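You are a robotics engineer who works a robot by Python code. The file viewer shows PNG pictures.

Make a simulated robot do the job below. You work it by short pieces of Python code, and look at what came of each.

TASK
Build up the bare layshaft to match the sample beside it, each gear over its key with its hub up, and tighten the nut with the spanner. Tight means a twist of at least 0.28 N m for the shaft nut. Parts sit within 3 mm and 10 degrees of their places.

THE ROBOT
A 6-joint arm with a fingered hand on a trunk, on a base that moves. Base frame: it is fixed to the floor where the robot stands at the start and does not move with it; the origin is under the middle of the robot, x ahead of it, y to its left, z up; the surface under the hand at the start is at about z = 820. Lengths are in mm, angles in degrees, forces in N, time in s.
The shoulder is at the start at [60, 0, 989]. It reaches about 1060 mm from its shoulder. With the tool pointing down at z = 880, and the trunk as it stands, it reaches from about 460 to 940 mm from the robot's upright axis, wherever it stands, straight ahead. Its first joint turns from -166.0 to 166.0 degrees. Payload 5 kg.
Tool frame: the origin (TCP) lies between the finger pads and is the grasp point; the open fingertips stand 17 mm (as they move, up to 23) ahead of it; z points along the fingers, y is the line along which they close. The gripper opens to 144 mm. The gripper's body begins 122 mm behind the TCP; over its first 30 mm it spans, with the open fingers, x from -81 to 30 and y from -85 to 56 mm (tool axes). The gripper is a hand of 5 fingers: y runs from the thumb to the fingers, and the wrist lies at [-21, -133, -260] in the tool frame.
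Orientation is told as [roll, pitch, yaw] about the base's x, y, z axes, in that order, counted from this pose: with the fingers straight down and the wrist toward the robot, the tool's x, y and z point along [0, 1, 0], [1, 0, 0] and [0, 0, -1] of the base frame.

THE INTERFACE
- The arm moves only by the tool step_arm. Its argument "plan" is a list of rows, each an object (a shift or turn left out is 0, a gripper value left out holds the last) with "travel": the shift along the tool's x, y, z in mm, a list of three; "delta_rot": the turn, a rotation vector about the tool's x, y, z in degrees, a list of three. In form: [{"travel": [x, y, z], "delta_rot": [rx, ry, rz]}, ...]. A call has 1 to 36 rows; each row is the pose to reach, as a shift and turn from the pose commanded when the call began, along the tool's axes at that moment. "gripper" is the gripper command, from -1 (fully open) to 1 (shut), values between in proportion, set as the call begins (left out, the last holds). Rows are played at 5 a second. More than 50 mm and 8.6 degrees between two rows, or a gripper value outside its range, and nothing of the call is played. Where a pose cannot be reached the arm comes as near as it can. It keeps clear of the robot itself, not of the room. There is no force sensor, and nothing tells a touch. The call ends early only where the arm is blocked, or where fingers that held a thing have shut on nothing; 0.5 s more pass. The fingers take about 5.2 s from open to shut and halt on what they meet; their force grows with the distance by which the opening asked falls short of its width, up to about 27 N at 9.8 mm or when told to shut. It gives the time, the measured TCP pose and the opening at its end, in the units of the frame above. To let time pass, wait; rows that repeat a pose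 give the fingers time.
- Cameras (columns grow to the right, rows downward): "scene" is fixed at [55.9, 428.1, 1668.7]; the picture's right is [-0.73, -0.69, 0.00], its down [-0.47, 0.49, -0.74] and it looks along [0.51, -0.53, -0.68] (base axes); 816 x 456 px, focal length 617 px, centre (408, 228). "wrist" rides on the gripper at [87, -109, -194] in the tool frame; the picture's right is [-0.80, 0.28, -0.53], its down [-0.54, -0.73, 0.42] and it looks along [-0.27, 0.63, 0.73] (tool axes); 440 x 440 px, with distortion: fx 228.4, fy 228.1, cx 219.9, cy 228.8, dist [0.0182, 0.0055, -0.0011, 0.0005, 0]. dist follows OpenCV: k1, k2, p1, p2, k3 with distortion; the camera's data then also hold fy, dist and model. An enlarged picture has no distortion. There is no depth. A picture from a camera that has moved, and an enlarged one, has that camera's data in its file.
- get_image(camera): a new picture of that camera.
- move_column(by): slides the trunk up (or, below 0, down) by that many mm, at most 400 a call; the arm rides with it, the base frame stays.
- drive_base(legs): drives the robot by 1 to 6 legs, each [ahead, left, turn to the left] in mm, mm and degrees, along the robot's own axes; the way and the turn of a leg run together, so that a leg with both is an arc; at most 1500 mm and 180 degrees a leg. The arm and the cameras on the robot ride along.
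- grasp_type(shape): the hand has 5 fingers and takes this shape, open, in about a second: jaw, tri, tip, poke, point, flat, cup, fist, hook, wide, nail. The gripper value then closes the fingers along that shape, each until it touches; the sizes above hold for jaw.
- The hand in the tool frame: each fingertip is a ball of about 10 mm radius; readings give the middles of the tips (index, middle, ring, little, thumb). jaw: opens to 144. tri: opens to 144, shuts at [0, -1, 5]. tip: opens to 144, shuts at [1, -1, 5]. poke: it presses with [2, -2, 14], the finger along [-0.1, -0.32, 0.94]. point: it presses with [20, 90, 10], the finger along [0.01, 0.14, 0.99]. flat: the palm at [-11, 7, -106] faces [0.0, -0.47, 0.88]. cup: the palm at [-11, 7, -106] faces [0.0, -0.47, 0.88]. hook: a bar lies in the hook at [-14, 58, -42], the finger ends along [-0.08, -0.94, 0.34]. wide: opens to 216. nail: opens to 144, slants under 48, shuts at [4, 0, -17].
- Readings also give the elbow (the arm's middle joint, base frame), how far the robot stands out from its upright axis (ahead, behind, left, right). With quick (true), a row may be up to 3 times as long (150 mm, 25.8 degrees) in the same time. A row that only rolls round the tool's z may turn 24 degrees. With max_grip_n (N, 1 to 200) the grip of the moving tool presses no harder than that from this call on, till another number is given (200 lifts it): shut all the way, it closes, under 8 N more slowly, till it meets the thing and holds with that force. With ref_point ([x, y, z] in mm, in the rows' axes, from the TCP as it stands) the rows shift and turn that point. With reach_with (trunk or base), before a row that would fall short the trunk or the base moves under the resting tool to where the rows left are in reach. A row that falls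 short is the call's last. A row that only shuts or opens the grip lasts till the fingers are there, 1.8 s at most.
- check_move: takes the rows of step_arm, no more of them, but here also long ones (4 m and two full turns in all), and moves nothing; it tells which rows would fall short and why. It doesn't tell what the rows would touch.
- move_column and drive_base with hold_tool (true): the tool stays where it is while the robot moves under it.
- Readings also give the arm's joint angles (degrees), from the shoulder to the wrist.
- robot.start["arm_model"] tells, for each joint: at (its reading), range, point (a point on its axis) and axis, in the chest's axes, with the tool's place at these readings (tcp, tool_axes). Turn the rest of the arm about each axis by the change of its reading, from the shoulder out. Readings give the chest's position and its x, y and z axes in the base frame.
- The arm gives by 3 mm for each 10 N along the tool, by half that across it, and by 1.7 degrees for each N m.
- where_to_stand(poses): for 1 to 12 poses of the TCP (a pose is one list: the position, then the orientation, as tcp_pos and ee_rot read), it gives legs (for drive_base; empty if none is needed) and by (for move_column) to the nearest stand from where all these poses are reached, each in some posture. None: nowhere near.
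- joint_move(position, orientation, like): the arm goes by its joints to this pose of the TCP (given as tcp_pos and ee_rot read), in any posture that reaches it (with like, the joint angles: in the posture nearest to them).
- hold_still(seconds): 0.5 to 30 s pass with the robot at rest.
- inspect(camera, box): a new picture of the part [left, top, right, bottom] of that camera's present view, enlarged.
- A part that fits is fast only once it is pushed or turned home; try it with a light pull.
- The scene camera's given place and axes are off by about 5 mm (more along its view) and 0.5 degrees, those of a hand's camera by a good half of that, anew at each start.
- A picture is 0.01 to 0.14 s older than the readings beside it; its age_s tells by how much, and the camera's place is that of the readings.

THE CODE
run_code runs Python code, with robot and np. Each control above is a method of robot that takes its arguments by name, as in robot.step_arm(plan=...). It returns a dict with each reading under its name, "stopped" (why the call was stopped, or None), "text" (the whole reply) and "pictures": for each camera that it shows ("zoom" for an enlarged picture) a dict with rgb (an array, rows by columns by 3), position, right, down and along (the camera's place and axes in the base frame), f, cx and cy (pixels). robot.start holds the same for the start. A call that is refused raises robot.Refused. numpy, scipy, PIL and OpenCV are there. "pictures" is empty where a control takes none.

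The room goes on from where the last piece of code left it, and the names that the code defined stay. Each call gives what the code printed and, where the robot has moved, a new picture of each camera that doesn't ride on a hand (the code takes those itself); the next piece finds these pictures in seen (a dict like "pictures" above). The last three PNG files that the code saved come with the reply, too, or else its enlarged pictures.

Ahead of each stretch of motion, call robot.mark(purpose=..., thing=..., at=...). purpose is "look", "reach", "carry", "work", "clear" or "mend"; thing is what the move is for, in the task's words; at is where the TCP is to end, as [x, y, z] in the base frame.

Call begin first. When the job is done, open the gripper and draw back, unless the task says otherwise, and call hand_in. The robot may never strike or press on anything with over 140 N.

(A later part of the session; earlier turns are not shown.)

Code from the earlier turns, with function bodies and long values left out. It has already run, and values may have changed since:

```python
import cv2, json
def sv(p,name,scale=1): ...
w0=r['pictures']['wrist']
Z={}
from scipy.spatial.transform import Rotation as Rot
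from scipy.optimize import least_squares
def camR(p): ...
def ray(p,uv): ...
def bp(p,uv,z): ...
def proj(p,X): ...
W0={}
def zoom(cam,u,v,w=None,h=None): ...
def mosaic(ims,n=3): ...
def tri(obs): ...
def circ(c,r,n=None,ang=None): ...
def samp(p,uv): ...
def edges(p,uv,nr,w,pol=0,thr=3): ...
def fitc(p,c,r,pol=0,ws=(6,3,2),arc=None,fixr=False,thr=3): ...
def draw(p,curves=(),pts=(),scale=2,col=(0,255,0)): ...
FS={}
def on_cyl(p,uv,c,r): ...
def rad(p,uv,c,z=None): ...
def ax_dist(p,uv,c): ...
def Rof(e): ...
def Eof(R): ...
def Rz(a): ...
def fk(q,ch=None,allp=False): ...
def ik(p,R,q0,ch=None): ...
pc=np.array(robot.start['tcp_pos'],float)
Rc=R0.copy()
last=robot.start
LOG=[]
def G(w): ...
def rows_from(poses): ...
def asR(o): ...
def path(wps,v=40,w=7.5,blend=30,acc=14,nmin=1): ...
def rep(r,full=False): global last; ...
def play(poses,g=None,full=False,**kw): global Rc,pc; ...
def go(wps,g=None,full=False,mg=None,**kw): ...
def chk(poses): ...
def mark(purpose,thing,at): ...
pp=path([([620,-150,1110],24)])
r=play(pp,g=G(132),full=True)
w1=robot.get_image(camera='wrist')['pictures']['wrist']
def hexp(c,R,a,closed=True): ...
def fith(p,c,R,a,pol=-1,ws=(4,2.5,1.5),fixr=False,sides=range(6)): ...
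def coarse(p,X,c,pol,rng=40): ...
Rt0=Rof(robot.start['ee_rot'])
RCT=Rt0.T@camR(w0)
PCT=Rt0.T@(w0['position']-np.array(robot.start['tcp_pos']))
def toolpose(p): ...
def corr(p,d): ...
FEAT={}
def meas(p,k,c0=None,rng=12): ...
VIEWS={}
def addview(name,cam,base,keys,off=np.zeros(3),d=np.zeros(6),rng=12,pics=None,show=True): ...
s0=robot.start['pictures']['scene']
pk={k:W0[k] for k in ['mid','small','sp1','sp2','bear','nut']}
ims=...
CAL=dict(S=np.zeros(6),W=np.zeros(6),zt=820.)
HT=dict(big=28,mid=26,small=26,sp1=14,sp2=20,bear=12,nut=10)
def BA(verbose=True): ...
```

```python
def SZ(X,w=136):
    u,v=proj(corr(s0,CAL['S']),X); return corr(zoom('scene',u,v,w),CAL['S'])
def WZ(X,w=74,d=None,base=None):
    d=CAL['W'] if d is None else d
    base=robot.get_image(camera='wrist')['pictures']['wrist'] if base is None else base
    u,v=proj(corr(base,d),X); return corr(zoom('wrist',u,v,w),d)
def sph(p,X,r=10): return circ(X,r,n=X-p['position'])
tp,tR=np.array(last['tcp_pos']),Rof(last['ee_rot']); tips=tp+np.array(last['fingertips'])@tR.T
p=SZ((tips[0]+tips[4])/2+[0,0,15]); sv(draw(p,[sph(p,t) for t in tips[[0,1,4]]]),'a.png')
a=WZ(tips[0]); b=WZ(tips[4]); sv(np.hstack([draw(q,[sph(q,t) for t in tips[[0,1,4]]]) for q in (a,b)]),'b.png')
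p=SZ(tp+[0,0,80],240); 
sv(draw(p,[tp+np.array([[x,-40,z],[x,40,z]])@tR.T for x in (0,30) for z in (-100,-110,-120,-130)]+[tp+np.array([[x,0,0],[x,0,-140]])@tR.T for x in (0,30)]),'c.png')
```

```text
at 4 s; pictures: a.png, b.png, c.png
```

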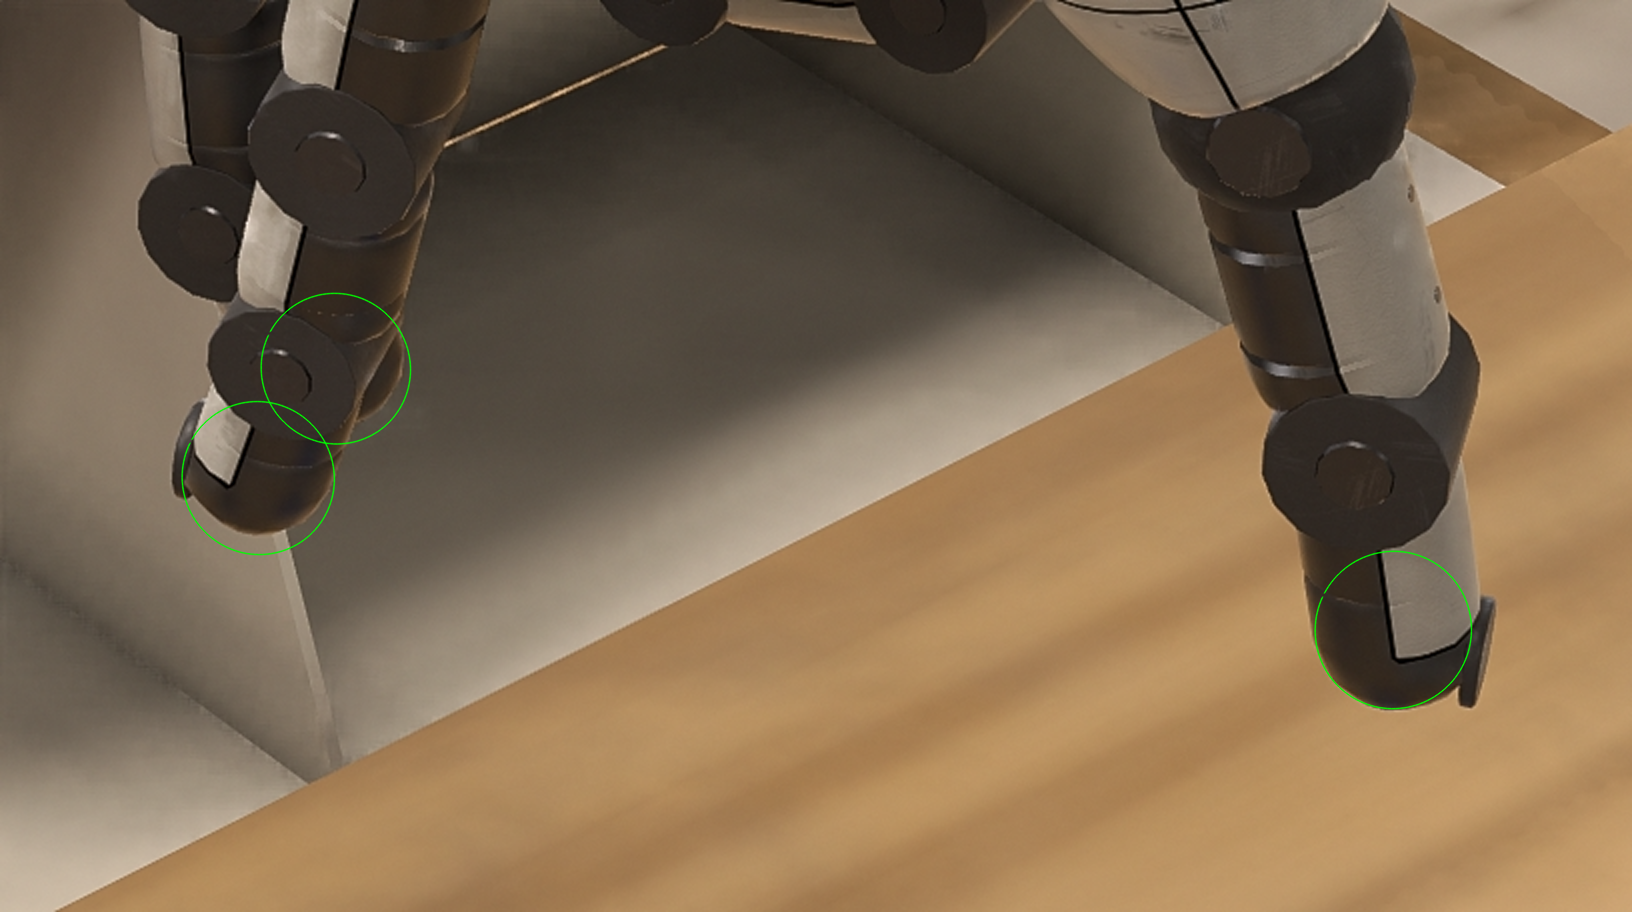

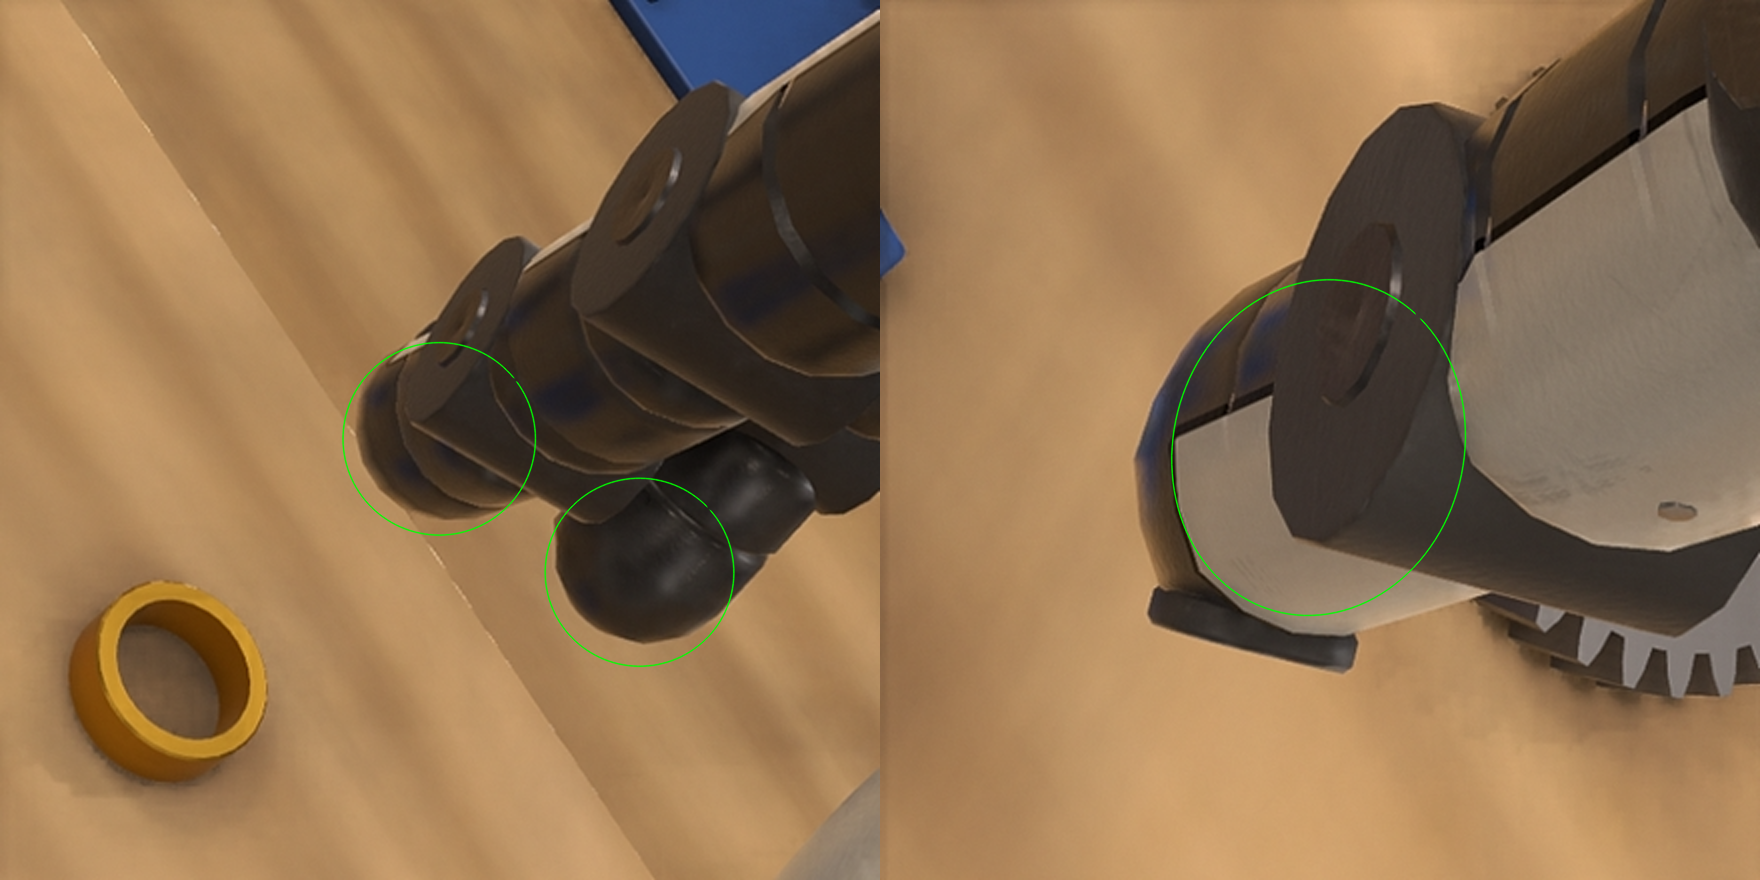

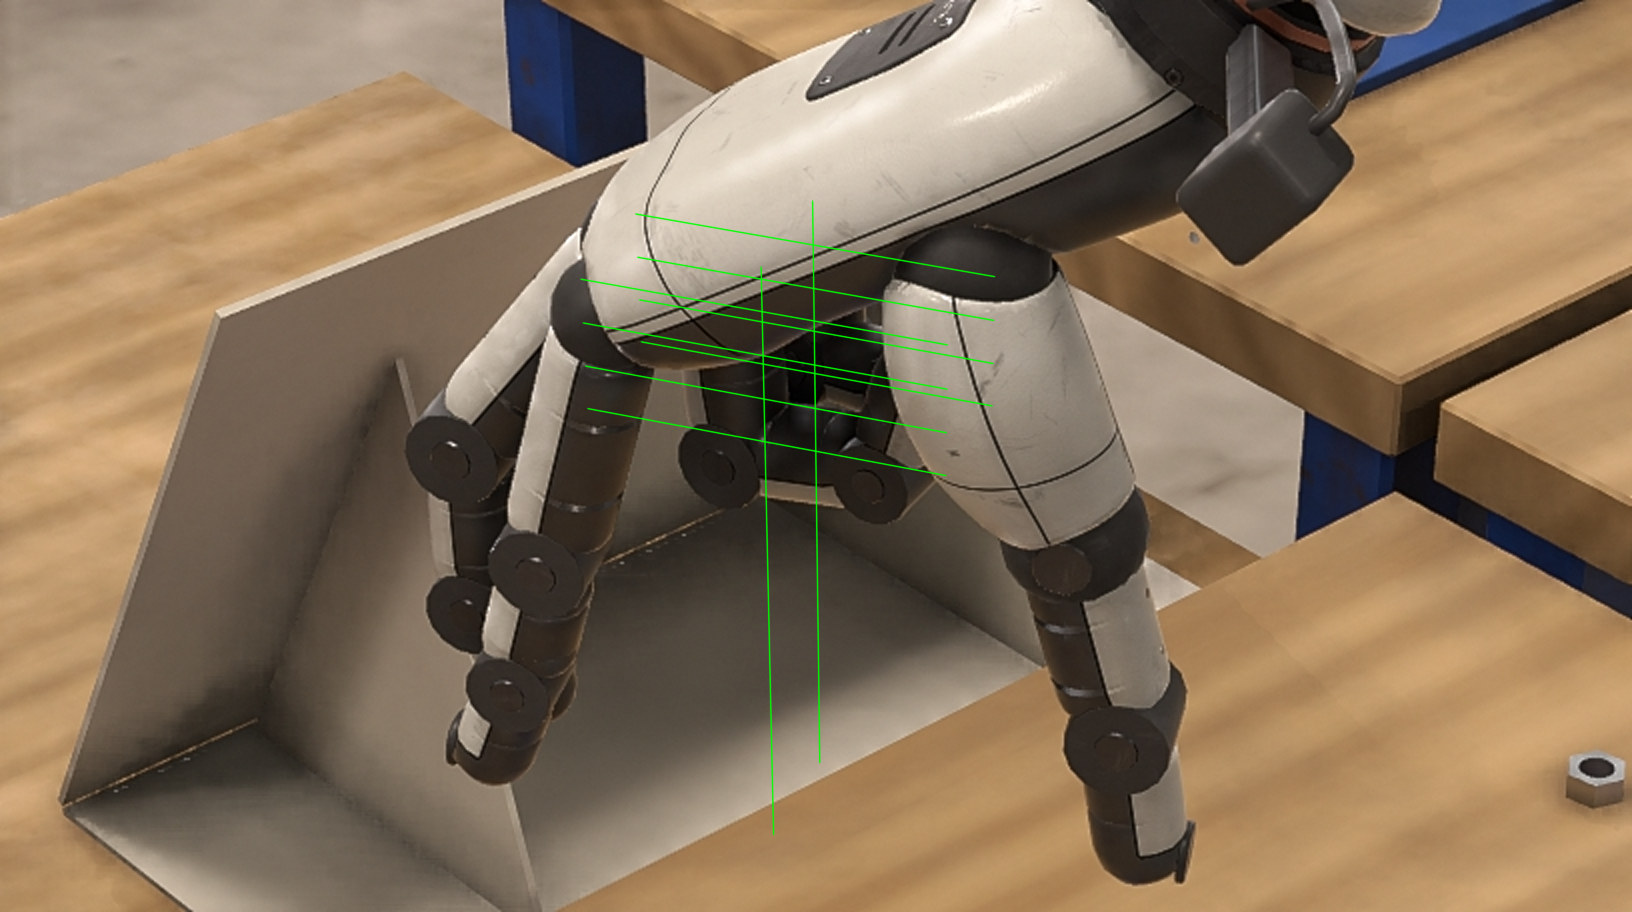

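```python
pS=SZ((tips[0]+tips[4])/2+[0,0,15])
def nxy(p,u): return np.array([(u[0]-p['cx'])/p['f'],(u[1]-p['cy'])/p['f']])
FIX=[('S',tips[0].copy(),nxy(pS,(131.5,231)),.8),('S',tips[4].copy(),nxy(pS,(698,313)),.8),('w1',tips[0].copy(),nxy(a,(223.5,214)),.8),('w1',tips[1].copy(),nxy(a,(321.5,276.5)),.8)]
def BA(verbose=True):
    ks=[k for k in FEAT if any(k in V['obs'] for V in VIEWS.values())]; ws=[n for n,V in VIEWS.items() if V['cam']=='wrist']
    x0=np.r_[CAL['S'],CAL['W'],CAL['zt'],np.concatenate([VIEWS[n].get('d',np.zeros(6)) for n in ws]),np.concatenate([FEAT[k]['c'] for k in ks])]
    base={n:(np.asarray(V['raw']['position'],float),camR(V['raw'])) for n,V in VIEWS.items()}
    def un(x): return x[:6],x[6:12],x[12],dict(zip(ws,x[13:13+6*len(ws)].reshape(-1,6))),dict(zip(ks,x[13+6*len(ws):].reshape(-1,3)))
    def f(x,dbg=False):
        dS,dW,zt,dv,X=un(x); res=[]
        for n,V in VIEWS.items():
            if not V['obs']: continue
            d=dS if V['cam']=='scene' else dW+dv[n]; o,R=base[n]; o=o+R@d[:3]; R=R@Rot.from_rotvec(np.radians(d[3:])).as_matrix()
            c=(np.array([X[k] for k in V['obs']])-o)@R; e=(c[:,:2]/c[:,2:]-np.array(list(V['obs'].values())))*c[:,2:]
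            if dbg: print(n,'rms mm',np.sqrt((e**2).mean()).round(3),'max',np.abs(e).max().round(2),'' if V['cam']=='scene' else dv[n])
            res.append(e.ravel()/.05)
            for m,Y,xy,sg in FIX:
                if m==n:
                    c=(Y-o)@R; e=(c[:2]/c[2]-xy)*c[2]; res.append(e/sg)
                    if dbg: print('  fix',e)
        res+= [dS/[5,5,8,.5,.5,.5],dW/[3,3,4,.3,.3,.3]]+[dv[n]/VIEWS[n].get('sig',[.4,.4,.4,.06,.06,.06]) for n in ws]
        res.append([(X[k][2]-zt-h)/.2 for k,h in HT.items() if k in X]); bz=np.array([X[k][2] for k in X if FEAT[k]['t']=='h']); res.append((bz-bz.mean())/.03)
        res.append((X['tip'][:2]-np.mean([X[k][:2] for k in('b0','b1','b2','b3')],0))/.1); res.append([(zt-820)/3])
        return np.concatenate(res)
    s=least_squares(f,x0,loss='soft_l1',f_scale=2.5,x_scale='jac'); dS,dW,zt,dv,X=un(s.x)
    sd=np.sqrt(np.diag(np.linalg.pinv(s.jac.T@s.jac))); sS,sW,szt,_,sX=un(sd)
    CAL.update(S=dS,W=dW,zt=zt)
    for n in ws: VIEWS[n]['d']=dv[n]
    for k in ks: FEAT[k]['c']=X[k].copy()
    if verbose:
        f(s.x,True); print('S',dS,sS,'\nW',dW,sW,'\nzt',round(zt,2),round(szt,2))
        for k in ks:
            if k[0] not in 'bs' or k in HT: print(k,X[k],sX[k])
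BA(False); print(CAL,FEAT['big']['c'])
c=FEAT['big']['c']; pp=path([([c[0],c[1],925],46),([c[0],c[1],885],48)]); chk(pp)
r=play(pp,g=G(120)); print(r['fingertips'])
w2=robot.get_image(camera='wrist')['pictures']['wrist']; sv(w2,'a.png',2)
ims=addview('w2','wrist',w2,list(FEAT),d=CAL['W'],rng=20); sv(mosaic(ims,8),'b.png')
```

```text
{'S': array([ 5.01,  4.91,  9.68, -0.01,  0.46, -0.13]), 'W': array([-0.4 ,  0.53,  1.89, -0.01, -0.01, -0.09]), 'zt': np.float64(820.7806796352614)} [ 699.6  -314.75  848.78]
rows 11 ik err 0.0 max dq 7.9 end [  37.   51.    0.   50.    9.   94. -121.]
t 6.9 tcp [699.0, -313.6, 884.4] [0.3, 0.0, 48.1] dev [-0.6  1.1 -0.6] [0.2 0.2 0.1] w 119.5 
[[12.6, 69.9, 6.5], [-12.9, 70.0, 5.6], [-35.1, -10.0, -78.7], [-51.0, -12.3, -88.0], [0.1, -70.9, 4.6]]
w2 big [ 699.44 -315.73  848.78] 16.26 111 0.033 0 
w2 mid [729.06 -43.2  846.7 ] 13.27 111 0.035 0 
w2 sp1 [ 843.03 -105.54  834.77] 16.23 120 0.038 0 
w2 sp2 [ 711.04 -150.78  840.84] 13.26 120 0.028 0 
w2 b1 [608.82 -76.3  832.58] 5.58 106 0.096 54.9 
w2 s0 [814.52 203.1  832.57] 3.52 50 0.165 89.4 BAD
w2 s1 [715.68 215.71 832.57] 5.84 58 0.142 56.0 BAD
w2 s2 [705.99  98.06 832.57] 5.64 108 0.158 55.2 
w2 b0 [ 598.83 -193.8   832.57] 5.51 115 0.068 -5.2 
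w2 s3 [803.65  89.74 832.57] 5.78 118 0.118 -4.8
at 7 s; pictures: scene, a.png, b.png
```

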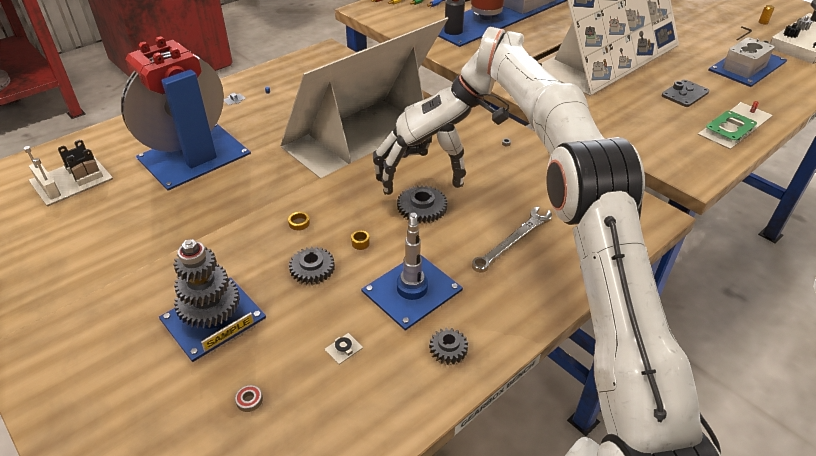

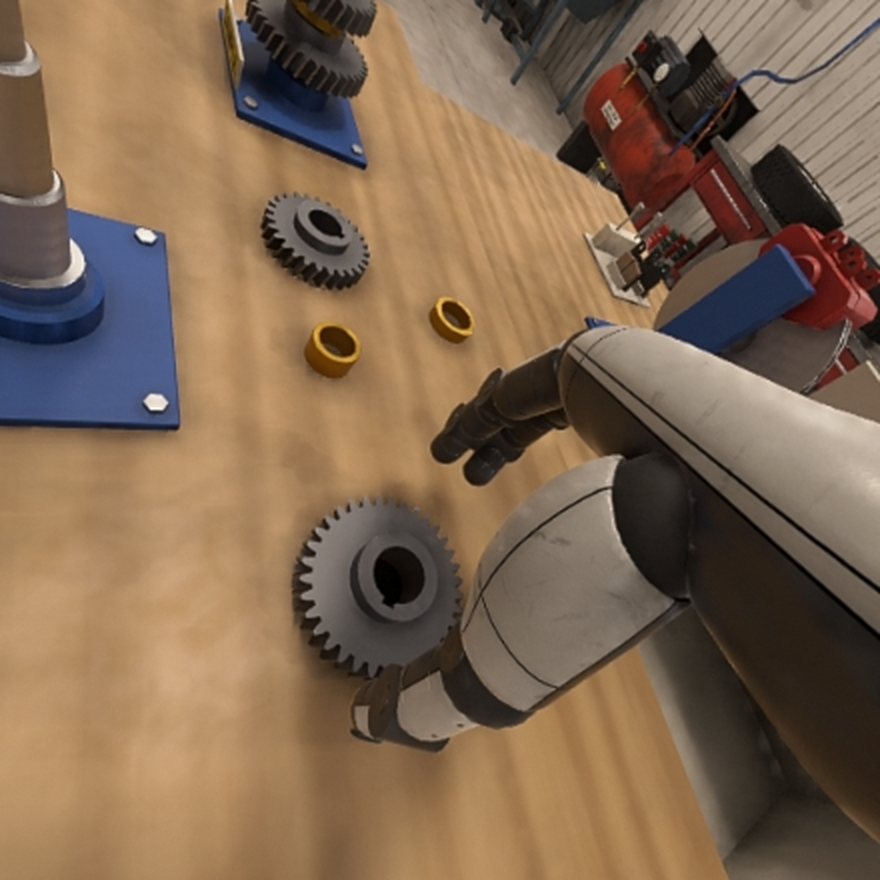

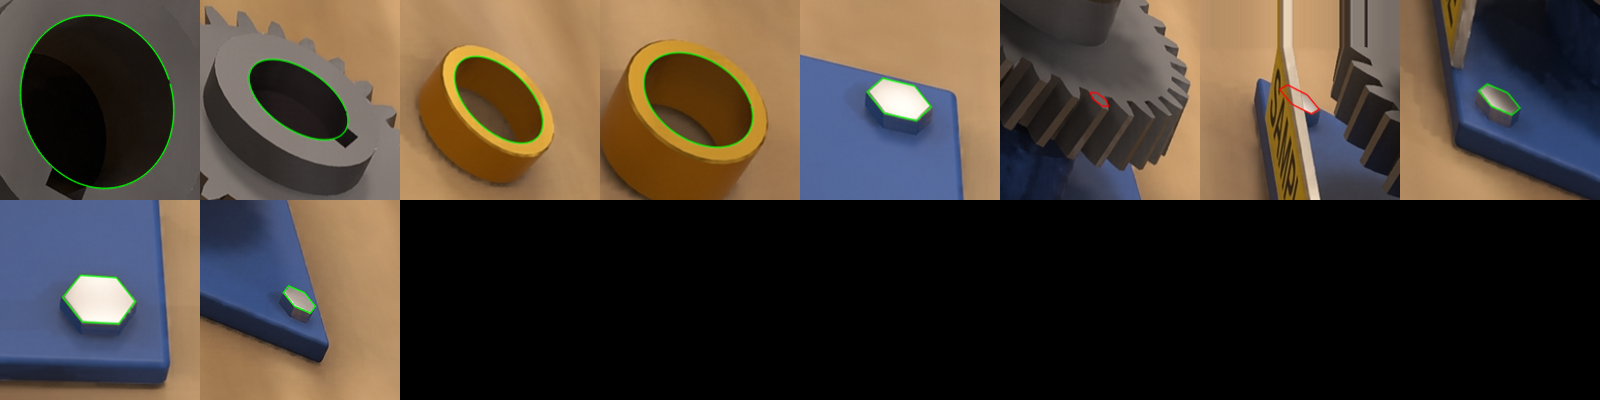

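```python
BA()
def keyp(c,r,a,hw=3.8,dp=3.1):
    e=np.array([np.cos(np.radians(a)),np.sin(np.radians(a)),0]); t=np.array([-e[1],e[0],0]); r0=np.sqrt(r*r-hw*hw)
    return np.array([c+e*r0-t*hw,c+e*(r+dp)-t*hw,c+e*(r+dp)+t*hw,c+e*r0+t*hw])
def fitkey(p,c,r,a,ws=(4,2.5,1.5)):
    hw,dp=3.8,3.1
    for w in ws:
        V=keyp(c,r,a,hw,dp); t=np.linspace(.2,.8,10)[:,None]
        X=np.vstack([V[i]*(1-t)+V[i+1]*t for i in range(3)]); T=np.vstack([np.tile(V[i+1]-V[i],(10,1)) for i in range(3)])
        uv=proj(p,X); tt=proj(p,X+T*1e-3)-uv; tt/=np.linalg.norm(tt,axis=1)[:,None]; nr=np.c_[tt[:,1],-tt[:,0]]; nr*=np.sign(((uv-proj(p,V.mean(0)))*nr).sum(1))[:,None]
        e,ok=edges(p,uv,nr,w,1); Y=bp(p,e[ok],c[2])-c; si=np.repeat(range(3),10)[ok]
        def f(q):
            ca,sa=np.cos(np.radians(q[0])),np.sin(np.radians(q[0])); u=Y[:,0]*ca+Y[:,1]*sa; v=-Y[:,0]*sa+Y[:,1]*ca
            return np.where(si==0,v+q[1],np.where(si==2,v-q[1],u-r-q[2]))
        s=least_squares(f,[a,hw,dp],loss='soft_l1',f_scale=.1); a,hw,dp=s.x
    return np.array([a,hw,dp,ok.sum()])
KEY={}
for k,a0 in [('big',-131.3),('mid',-44),('small',92.6)]:
    p=corr(Z[k],CAL['S']); F=fitc(p,FEAT[k]['c'],FEAT[k]['r'],1); FEAT[k]['r']=F['r']; K=fitkey(p,F['c'],F['r'],a0); KEY[k]=K[0]; print(k,F['r'],K)
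p=WZ(FEAT['big']['c'],d=CAL['W']+VIEWS['w2']['d']); F=fitc(p,FEAT['big']['c'],16.3,1); print(fitkey(p,F['c'],F['r'],-131.3))
d=FEAT['b2']['c']+FEAT['b3']['c']-FEAT['b1']['c']-FEAT['b0']['c']; KA=np.degrees(np.arctan2(d[1],d[0])); print('plate dir',KA)
SH=FEAT['tip']['c'].copy(); zt=CAL['zt']
def shaftmodel(z0):
    L=[]
    for r_,za,zb in [(21,-12,0),(16,0,40),(13,42,86.5),(10,88,112.5),(8.5,114,124.5),(6,126,142),(5,142,144)]:
        L+= [circ([SH[0],SH[1],z0+za],r_),circ([SH[0],SH[1],z0+zb],r_)]
    for r_,za,zb in [(16,0,22),(13,42,62),(10,88,104)]:
        for z in (za,zb): L.append(keyp(np.array([SH[0],SH[1],z0+z]),r_,KA,2.75,2.5))
    return L
p=corr(Z['shaft_top'],CAL['S']); sv(draw(p,shaftmodel(SH[2]-144),scale=3)[:,900:1600],'a.png')
```

```text
S rms mm 0.016 max 0.05 
  fix [-0.46  0.6 ]
  fix [ 0.04 -0.93]
w0 rms mm 0.019 max 0.05 [-0.1  -0.19 -0.16  0.03 -0.02 -0.01]
w1 rms mm 0.021 max 0.06 [ 0.15  0.5   0.07 -0.01  0.03 -0.02]
  fix [-0.58 -0.29]
  fix [0.01 0.74]
w2 rms mm 0.023 max 0.05 [-0.05 -0.26  0.11 -0.03 -0.01  0.02]
S [ 4.14  5.08  8.91 -0.01  0.5  -0.09] [1.85 0.66 1.85 0.02 0.1  0.09] 
W [-0.38  0.09  2.15 -0.06  0.01 -0.04] [0.69 0.76 1.13 0.08 0.07 0.1 ] 
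zt 820.02 0.8
big [ 699.89 -315.21  848.11] [0.98 0.56 0.82]
mid [730.02 -42.09 845.95] [0.62 0.47 0.8 ]
small [424.98 -77.23 846.09] [0.79 0.95 0.81]
sp1 [ 844.16 -104.83  834.01] [0.67 0.47 0.8 ]
sp2 [ 711.89 -149.78  840.01] [0.71 0.47 0.8 ]
bear [583.86 207.21 831.97] [0.76 0.81 0.8 ]
nut [ 709.05 -621.    829.97] [1.6  0.87 0.83]
tip [ 555.54 -129.4  1003.92] [0.76 0.68 0.77]
big 16.28724775085054 [-131.88    3.66    3.03   30.  ]
mid 13.284623292116203 [-44.53   3.72   3.1   30.  ]
small 10.30685675466597 [92.52  3.71  3.03 30.  ]
[-132.01    3.75    3.08   30.  ]
plate dir 174.99136680841303
at 7 s; pictures: a.png
```

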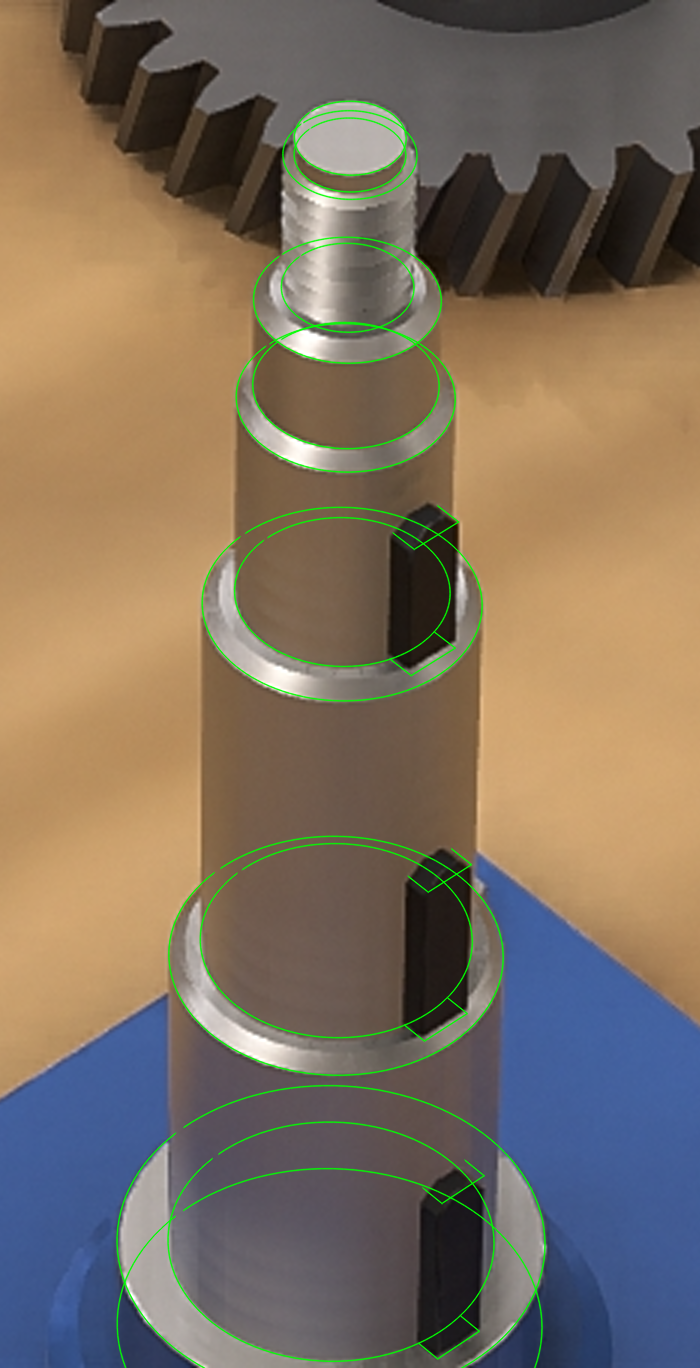

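```python
pc=pc+np.array([-.5,1.1,0]); ZC=SH[2]-144
c=FEAT['big']['c']; ty=asR(48)[:,1]
tg=np.array([c[0],c[1],838.3])-ty*1.0
r=go([(tg,48)],v=20,acc=8)
r=play([(pc,Rc)],g=1,max_grip_n=200); print(r['fingertips'])
def both(X,ws=136,ww=110,name='a.png',curves=(),sc=2):
    global pS,pW,wb
    wb=robot.get_image(camera='wrist')['pictures']['wrist']
    pS=SZ(X,ws); pW=WZ(X,ww,base=wb); A=draw(pS,curves,scale=sc); B=draw(pW,curves,scale=sc)
    sv(np.hstack([A[int(8*sc):int(8*sc)+B.shape[0],int(158*sc):int(658*sc)],B]),name)
both(c,ww=140)
```

```text
t 8.4 tcp [698.8, -317.6, 838.9] [0.3, 0.0, 48.1] dev [-0.4 -1.6  0.6] [0.2 0.2 0.1] w 119.5 
t 10.1 tcp [699.2, -317.6, 839.0] [0.2, -0.1, 47.8] dev [-0.  -1.6  0.7] [ 0.2  0.1 -0.2] w 96.7 
[[12.7, 59.1, 5.7], [-12.3, 57.8, 5.2], [-35.4, -10.2, -86.4], [-51.0, -10.4, -93.8], [-0.3, -57.8, 4.8]]
at 10 s; pictures: scene, a.png
```

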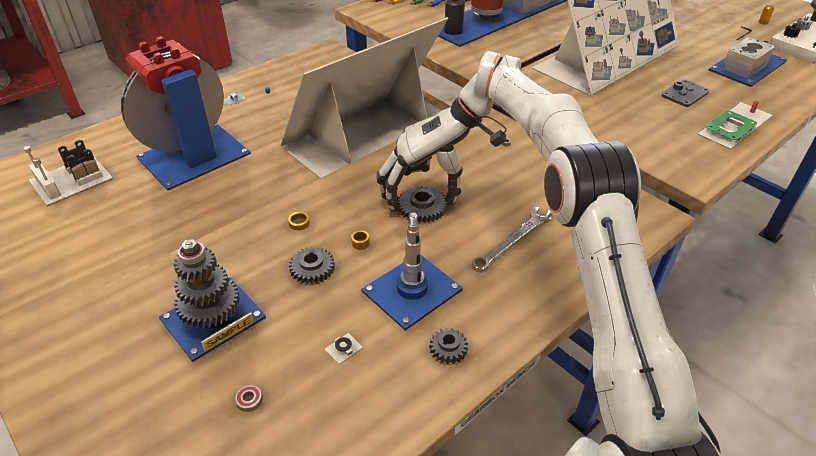

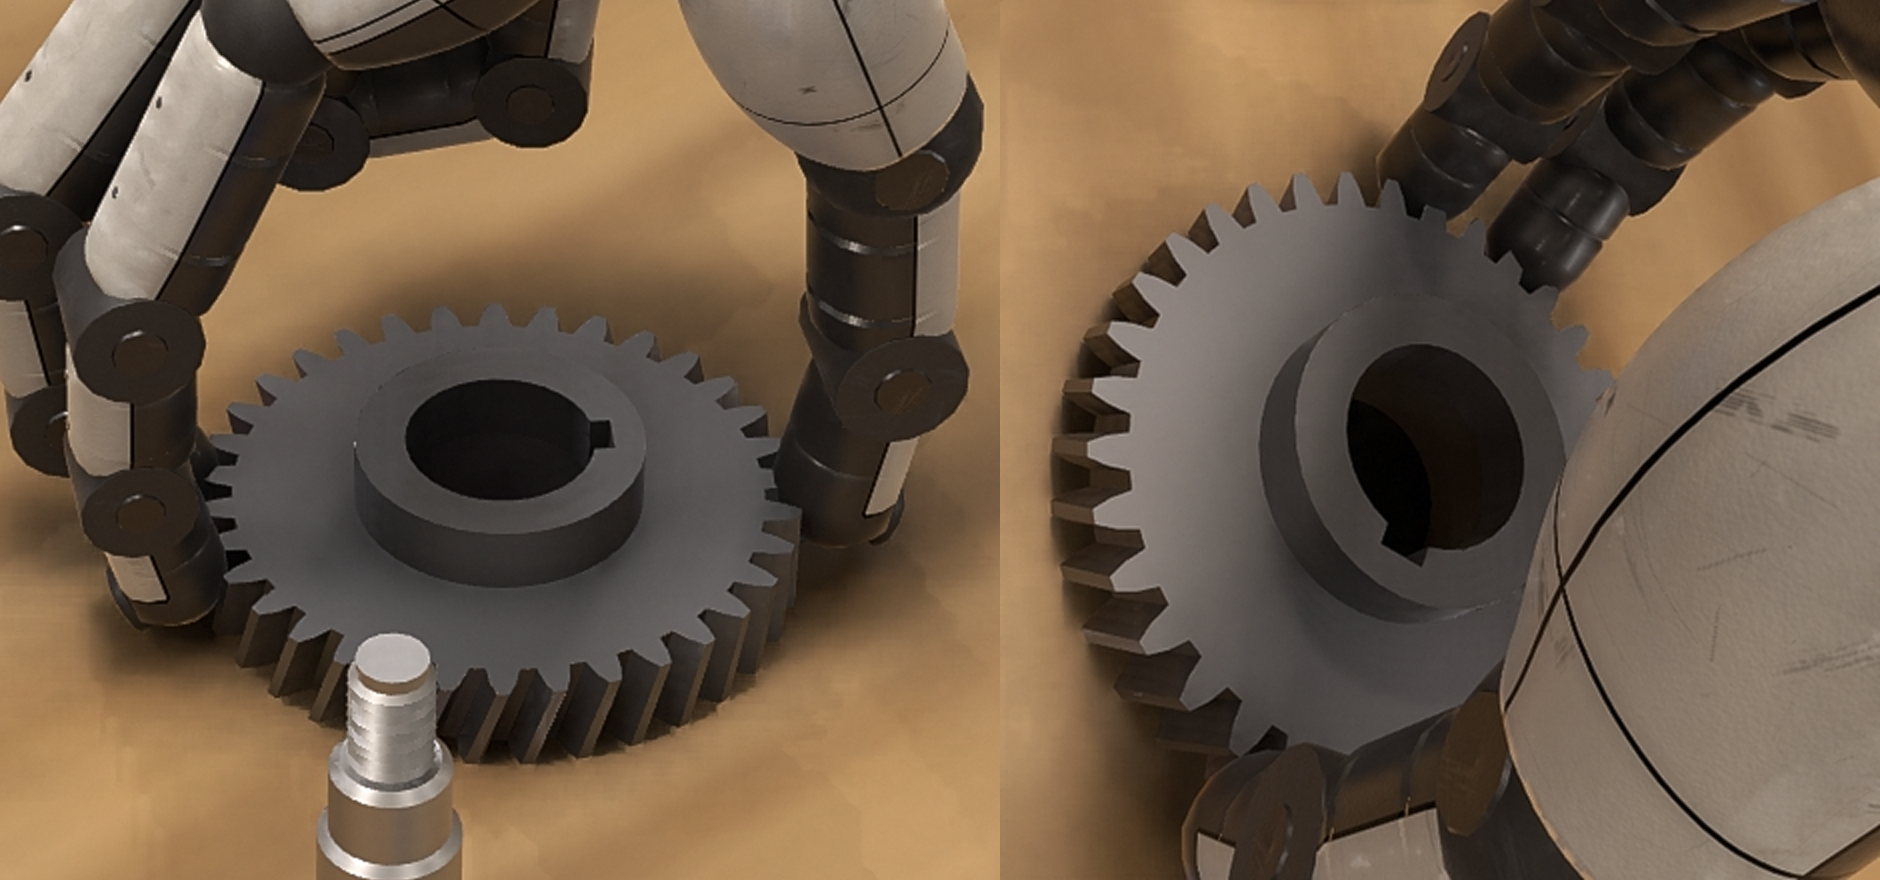

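```python
pc=pc-np.array([-.5,1.1,0])
MOVED={'big'}; NV=[3]
def resect(keys=None,rng=12,show=False):
    global wb,dWn
    wb=robot.get_image(camera='wrist')['pictures']['wrist']; n='w%d'%NV[0]; NV[0]+=1
    ims=addview(n,'wrist',wb,[k for k in (keys or FEAT) if k not in MOVED],d=CAL['W'],rng=rng,show=show); V=VIEWS[n]
    o0,R_=np.asarray(wb['position'],float),camR(wb)
    for it in range(2):
        if not V['obs']: V['d']=np.zeros(6); dWn=CAL['W'].copy(); print('no features'); return ims
        X=np.array([FEAT[k]['c'] for k in V['obs']]); xy=np.array(list(V['obs'].values()))
        def f(dv):
            d=CAL['W']+dv; c=(X-o0-R_@d[:3])@(R_@Rot.from_rotvec(np.radians(d[3:])).as_matrix())
            return np.r_[((c[:,:2]/c[:,2:]-xy)*c[:,2:]).ravel()/.06,dv/[.5,.5,.5,.08,.08,.08]]
        s=least_squares(f,np.zeros(6),loss='soft_l1',f_scale=1.5); e=np.abs(s.fun[:-6].reshape(-1,2)).max(1)*.06
        bad=[k for k,x in zip(V['obs'],e) if x>.25]
        for k in bad: V['obs'].pop(k)
        if not bad: break
    V['d']=s.x; dWn=CAL['W']+s.x; V['last']={k:v for k,v in last.items() if k!='pictures'}; print(n,list(V['obs']),'maxerr',e.max().round(2),'dv',s.x); return ims
def held(c0,r,pol=1,rng=25,useS=True,useW=True,ww=90,n0=None,arcS=None,arcW=None,name='a.png',extra=(),zsig=30,nsig=.1):
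    global pS,pW
    pS=SZ(c0); pW=WZ(c0,ww,d=dWn,base=wb); Fs=[]
    for p,use,arc in ((pS,useS,arcS),(pW,useW,arcW)):
        if not use: continue
        ang=None if arc is None else np.radians(np.linspace(*arc,120))
        c,sc=coarse(p,circ(c0,r,ang=ang)[::2],np.array(c0,float),pol,rng); F=fitc(p,c,r,pol,ws=(4,3,2),arc=arc); Fs.append((F,arc))
    x=np.r_[Fs[-1][0]['c'],0,0]
    if len(Fs)==2: x[:3]=tri([(F['p'],proj(F['p'],F['c'])) for F,_ in Fs])[0]
    E=[F['e'] for F,_ in Fs]
    for it in range(3):
        D=[ray(F['p'],e) for (F,_),e in zip(Fs,E)]
        def f(x):
            n=np.r_[x[3:5],1]; res=[]
            for (F,_),d in zip(Fs,D):
                o=F['p']['position']; Y=o+d*(((x[:3]-o)@n)/(d@n))[:,None]; res.append((np.linalg.norm(Y-x[:3],axis=1)-r)/.05)
            return np.concatenate(res+[[(x[2]-c0[2])/zsig],x[3:5]/nsig])
        s=least_squares(f,x,loss='soft_l1'); s=least_squares(f,s.x,loss='cauchy',f_scale=2); x=s.x; n=np.r_[x[3:5],1]; n/=np.linalg.norm(n)
        if it<2:
            E=[]
            for F,arc in Fs:
                p=F['p']; ang=np.radians(np.linspace(*(arc or (0,357)),120)); uv=proj(p,circ(x[:3],r,n,ang)); t=proj(p,circ(x[:3],r,n,ang+1e-3))-uv; t/=np.linalg.norm(t,axis=1)[:,None]; nr=np.c_[t[:,1],-t[:,0]]; nr*=np.sign(((uv-proj(p,x[:3]))*nr).sum(1))[:,None]
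                e,ok=edges(p,uv,nr,2,pol); E.append(e[ok])
    tp,tR=truetool()
    print('centre',x[:3],'tilt deg',np.degrees(x[3:5]).round(2),'n',[len(e) for e in E],'inl',int((np.abs(s.fun)<3).sum()),'| in tool',tR.T@(x[:3]-tp),np.degrees(tR.T@n)[:2].round(2))
    cur=[circ(x[:3],r,n)]+list(extra)
    if name: sv(np.hstack([draw(pS,cur,scale=1)[8:448,108:708],draw(pW,cur,scale=1)]),name)
    return x[:3],n
PCT=np.array([87.,-108.6,-194.])
def truetool():
    q=corr(wb,dWn-CAL['W']); R=camR(q)@RCT.T; return q['position']-R@PCT,R
resect(); c,n=held(FEAT['big']['c'],16.28,name=None); print(fitkey(pW,c,16.28,-132),truetool()[0],Eof(truetool()[1]))
mark('carry','large gear',[SH[0],SH[1],ZC+30])
r=go([(pc+[0,0,40],48)],v=16,acc=5); print(r['fingertips'])
resect(); c,n=held(c+[0,0,38],16.28); print(fitkey(pW,c,16.28,-132),truetool()[0],Eof(truetool()[1]))
```

```text
s0 fail
w3 ['mid', 'sp1', 'sp2', 'b1', 's2', 'b0', 's3'] maxerr 0.08 dv [ 0.34 -0.26  1.79 -0.04  0.   -0.03]
centre [ 699.97 -315.28  848.02] tilt deg [-0.11 -0.12] n [114, 115] inl 228 | in tool [  1.03   1.33 -10.22] [ 0.38 -0.22]
[-131.91    3.76    3.08   30.  ] [ 699.78 -316.93  837.8 ] [ 0.38  0.05 47.88]
t 11.3 tcp [700.1, -316.4, 875.7] [0.2, -0.1, 48.0] dev [ 0.4  0.7 -2.6] [0.2 0.1 0. ] w 53.0 STOP stopped in row 5: the held thing left the tool; the commanded pose is now the measured one
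clock: 11.3
tcp_pos: [700.1, -316.4, 875.7]
ee_rot: [0.2, -0.1, 48.0]
grip_width: 53.0
shape: tri
fingertips: [[10.9, 33.7, 5.2], [-12.8, 36.8, 4.4], [-35.9, -7.4, -89.4], [-51.2, -9.2, -98.5], [0.9, -23.6, 1.4]]
joint angles: [37.2, 51.1, 0.0, 50.3, 10.0, 93.3, -121.1]
elbow: [300.6, -183.2, 1178.1]
joints allow a turn about the tool's z of: [70.0, -10.0]
trunk travel left (down, up): [-398.0, 192.0]
robot x, y, heading: [3.4, -0.0, 0.1]
stands out: [788.0, 319.0, 319.0, 494.0]
chest position: [2.2, -0.8, 987.5]
chest axes: [[1.0, 0.0, -0.0015], [0.0, 1.0, 0.0008], [0.0015, -0.0008, 1.0]]
stopped in row 5: the held thing left the tool; the commanded pose is now the measured one
[[10.9, 33.7, 5.2], [-12.8, 36.8, 4.4], [-35.9, -7.4, -89.4], [-51.2, -9.2, -98.5], [0.9, -23.6, 1.4]]
w4 ['mid', 'sp1', 'sp2', 'b1', 's2', 'b0', 's3'] maxerr 0.24 dv [ 1.34 -0.34  2.26  0.   -0.22  0.09]
centre [ 714.21 -316.28  876.17] tilt deg [  1.34 -12.51] n [32, 10] inl 27 | in tool [-9.72  9.06 -1.24] [-8.69 -8.24]
[-15.97  14.23  -9.25   4.  ] [ 700.92 -316.49  875.01] [ 0.48  0.04 47.96]
at 13 s; pictures: scene, a.png
```

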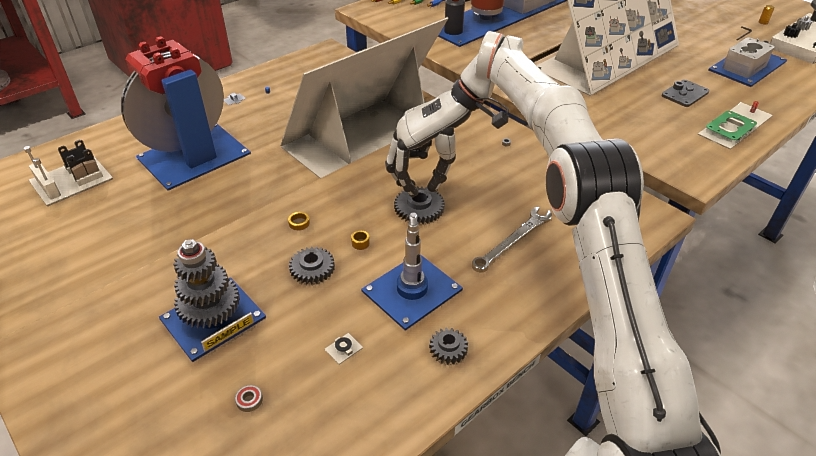

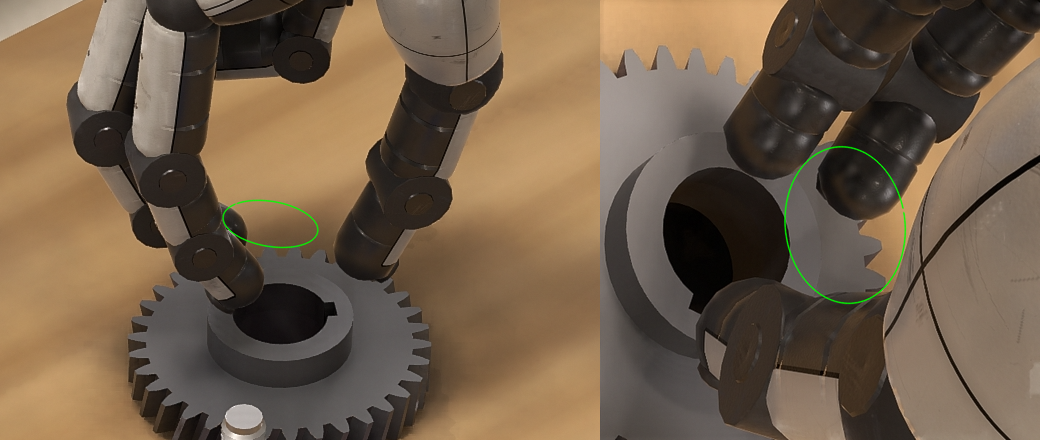

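```python
for n in ['w0','w1','w2','w3','w4']:
    V=VIEWS[n]; q=corr(V['raw'],V['d']); R=camR(q)@RCT.T; q0=V['raw']; R_=camR(q0)@RCT.T
    print(n,'true',q['position']-R@PCT,Eof(R),'pic',q0['position']-R_@PCT,Eof(R_))
for l in LOG: print(l[0],l[2]['tcp_pos'],fk(np.array(l[2]['joint angles']),np.array(l[2]['chest position']))[0],l[2]['chest position'],l[2]['chest axes'][2])
c,n=held(FEAT['big']['c']+[4,4,0],16.28); print(fitkey(pS,c,16.28,-132))
both(c+[0,0,20],ww=140,name='b.png')
```

```text
w0 true [ 538.72   10.59 1245.21] [ 0.12  0.09 -0.07] pic [ 538.61   10.25 1245.06] [ 0.1  0.1 -0.1]
w1 true [ 619.83 -148.38 1109.96] [ 0.01 -0.02 23.94] pic [ 619.87 -147.8  1110.08] [ 0.04 -0.02 23.94]
w2 true [ 699.96 -314.92  884.2 ] [ 0.43 -0.02 47.95] pic [ 699.98 -315.13  884.26] [ 0.41 -0.04 47.98]
w3 true [ 699.78 -316.93  837.8 ] [ 0.38  0.05 47.88] pic [ 698.39 -317.39  838.85] [ 0.42  0.01 47.88]
w4 true [ 700.92 -316.49  875.01] [ 0.48  0.04 47.96] pic [ 699.23 -317.36  876.32] [ 0.26 -0.05 47.93]
[ 538.3    9.2 1245.5] [538.0, 8.9, 1245.2] [ 537.72    9.26 1245.27] [0.3, 1.3, 988.8] [0.0004, 0.0004, 1.0]
[ 620. -150. 1110.] [619.4, -148.2, 1110.3] [ 618.73 -148.3  1112.29] [0.7, 0.8, 988.8] [0.0008, -0.0001, 1.0]
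[ 699.6  -314.75  885.  ] [699.0, -313.6, 884.4] [ 699.98 -314.65  885.84] [2.2, -0.8, 987.4] [0.0014, -0.0008, 1.0]
[ 699.22 -315.96  838.3 ] [698.8, -317.6, 838.9] [ 699.32 -317.31  838.86] [2.2, -0.8, 987.5] [0.0014, -0.0008, 1.0]
[ 699.22 -315.96  838.3 ] [699.2, -317.6, 839.0] [ 699.7  -317.73  839.89] [2.3, -0.8, 987.4] [0.0015, -0.0008, 1.0]
[ 699.72 -317.06  878.3 ] [700.1, -316.4, 875.7] [ 700.81 -316.55  876.97] [2.2, -0.8, 987.5] [0.0015, -0.0008, 1.0]
centre [ 702.39 -308.9   847.8 ] tilt deg [-0.62 -0.08] n [90, 44] inl 99 | in tool [ 3.77  6.64 27.24] [ 0.89 -0.51]
[-128.89    3.52    3.07   30.  ]
at 13 s; pictures: a.png, b.png
```

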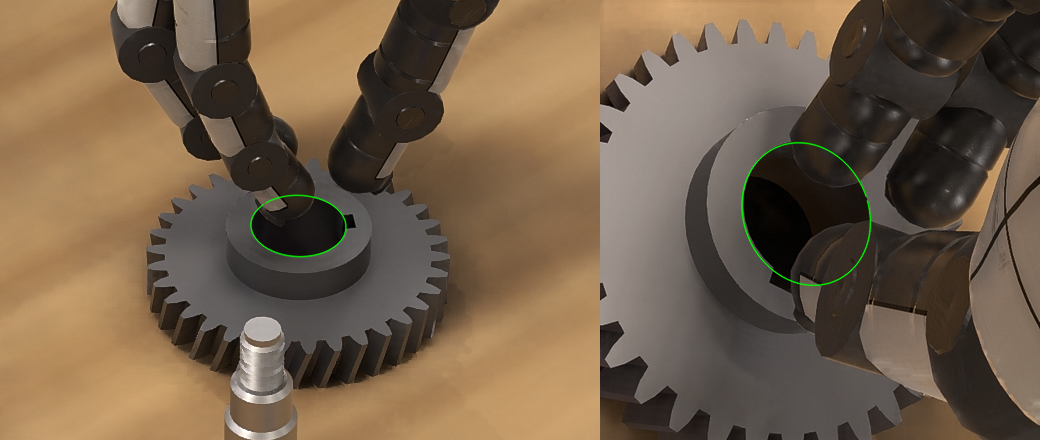

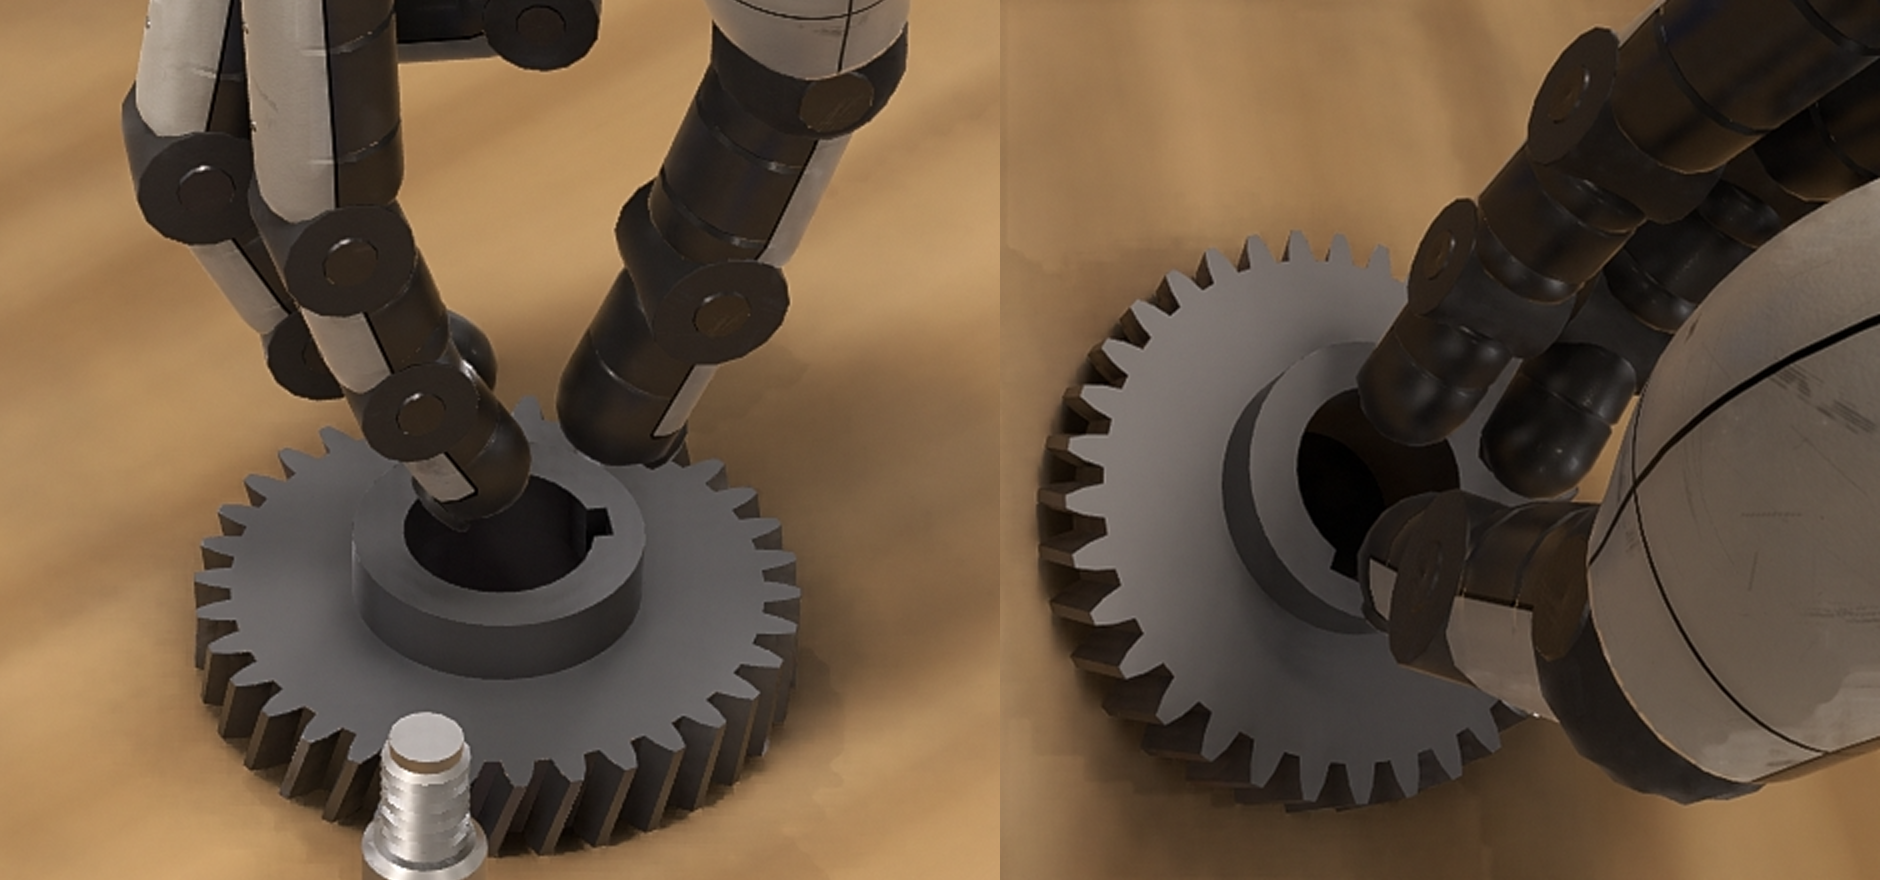

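```python
pc=np.array([700.7,-316.5,875.6]); Rc=Rof([0.1,0,48])
cg=c.copy(); tg=np.array([c[0],c[1],835.5])-ty*1.0
mark('mend','large gear',tg)
r=play([(pc,Rc)],g=G(118)); 
if r['grip_width']<110: r=play([(pc,Rc)],g=G(118))
print(r['fingertips'])
```

```text
t 14.6 tcp [700.2, -316.5, 875.6] [0.3, 0.0, 48.0] dev [-0.5  0.   0. ] [0.1 0.1 0. ] w 119.2 
[[12.1, 68.2, 6.1], [-12.3, 69.3, 5.9], [-34.4, -9.6, -79.5], [-51.7, -10.5, -87.8], [0.6, -70.3, 4.7]]
at 15 s; pictures: scene
```

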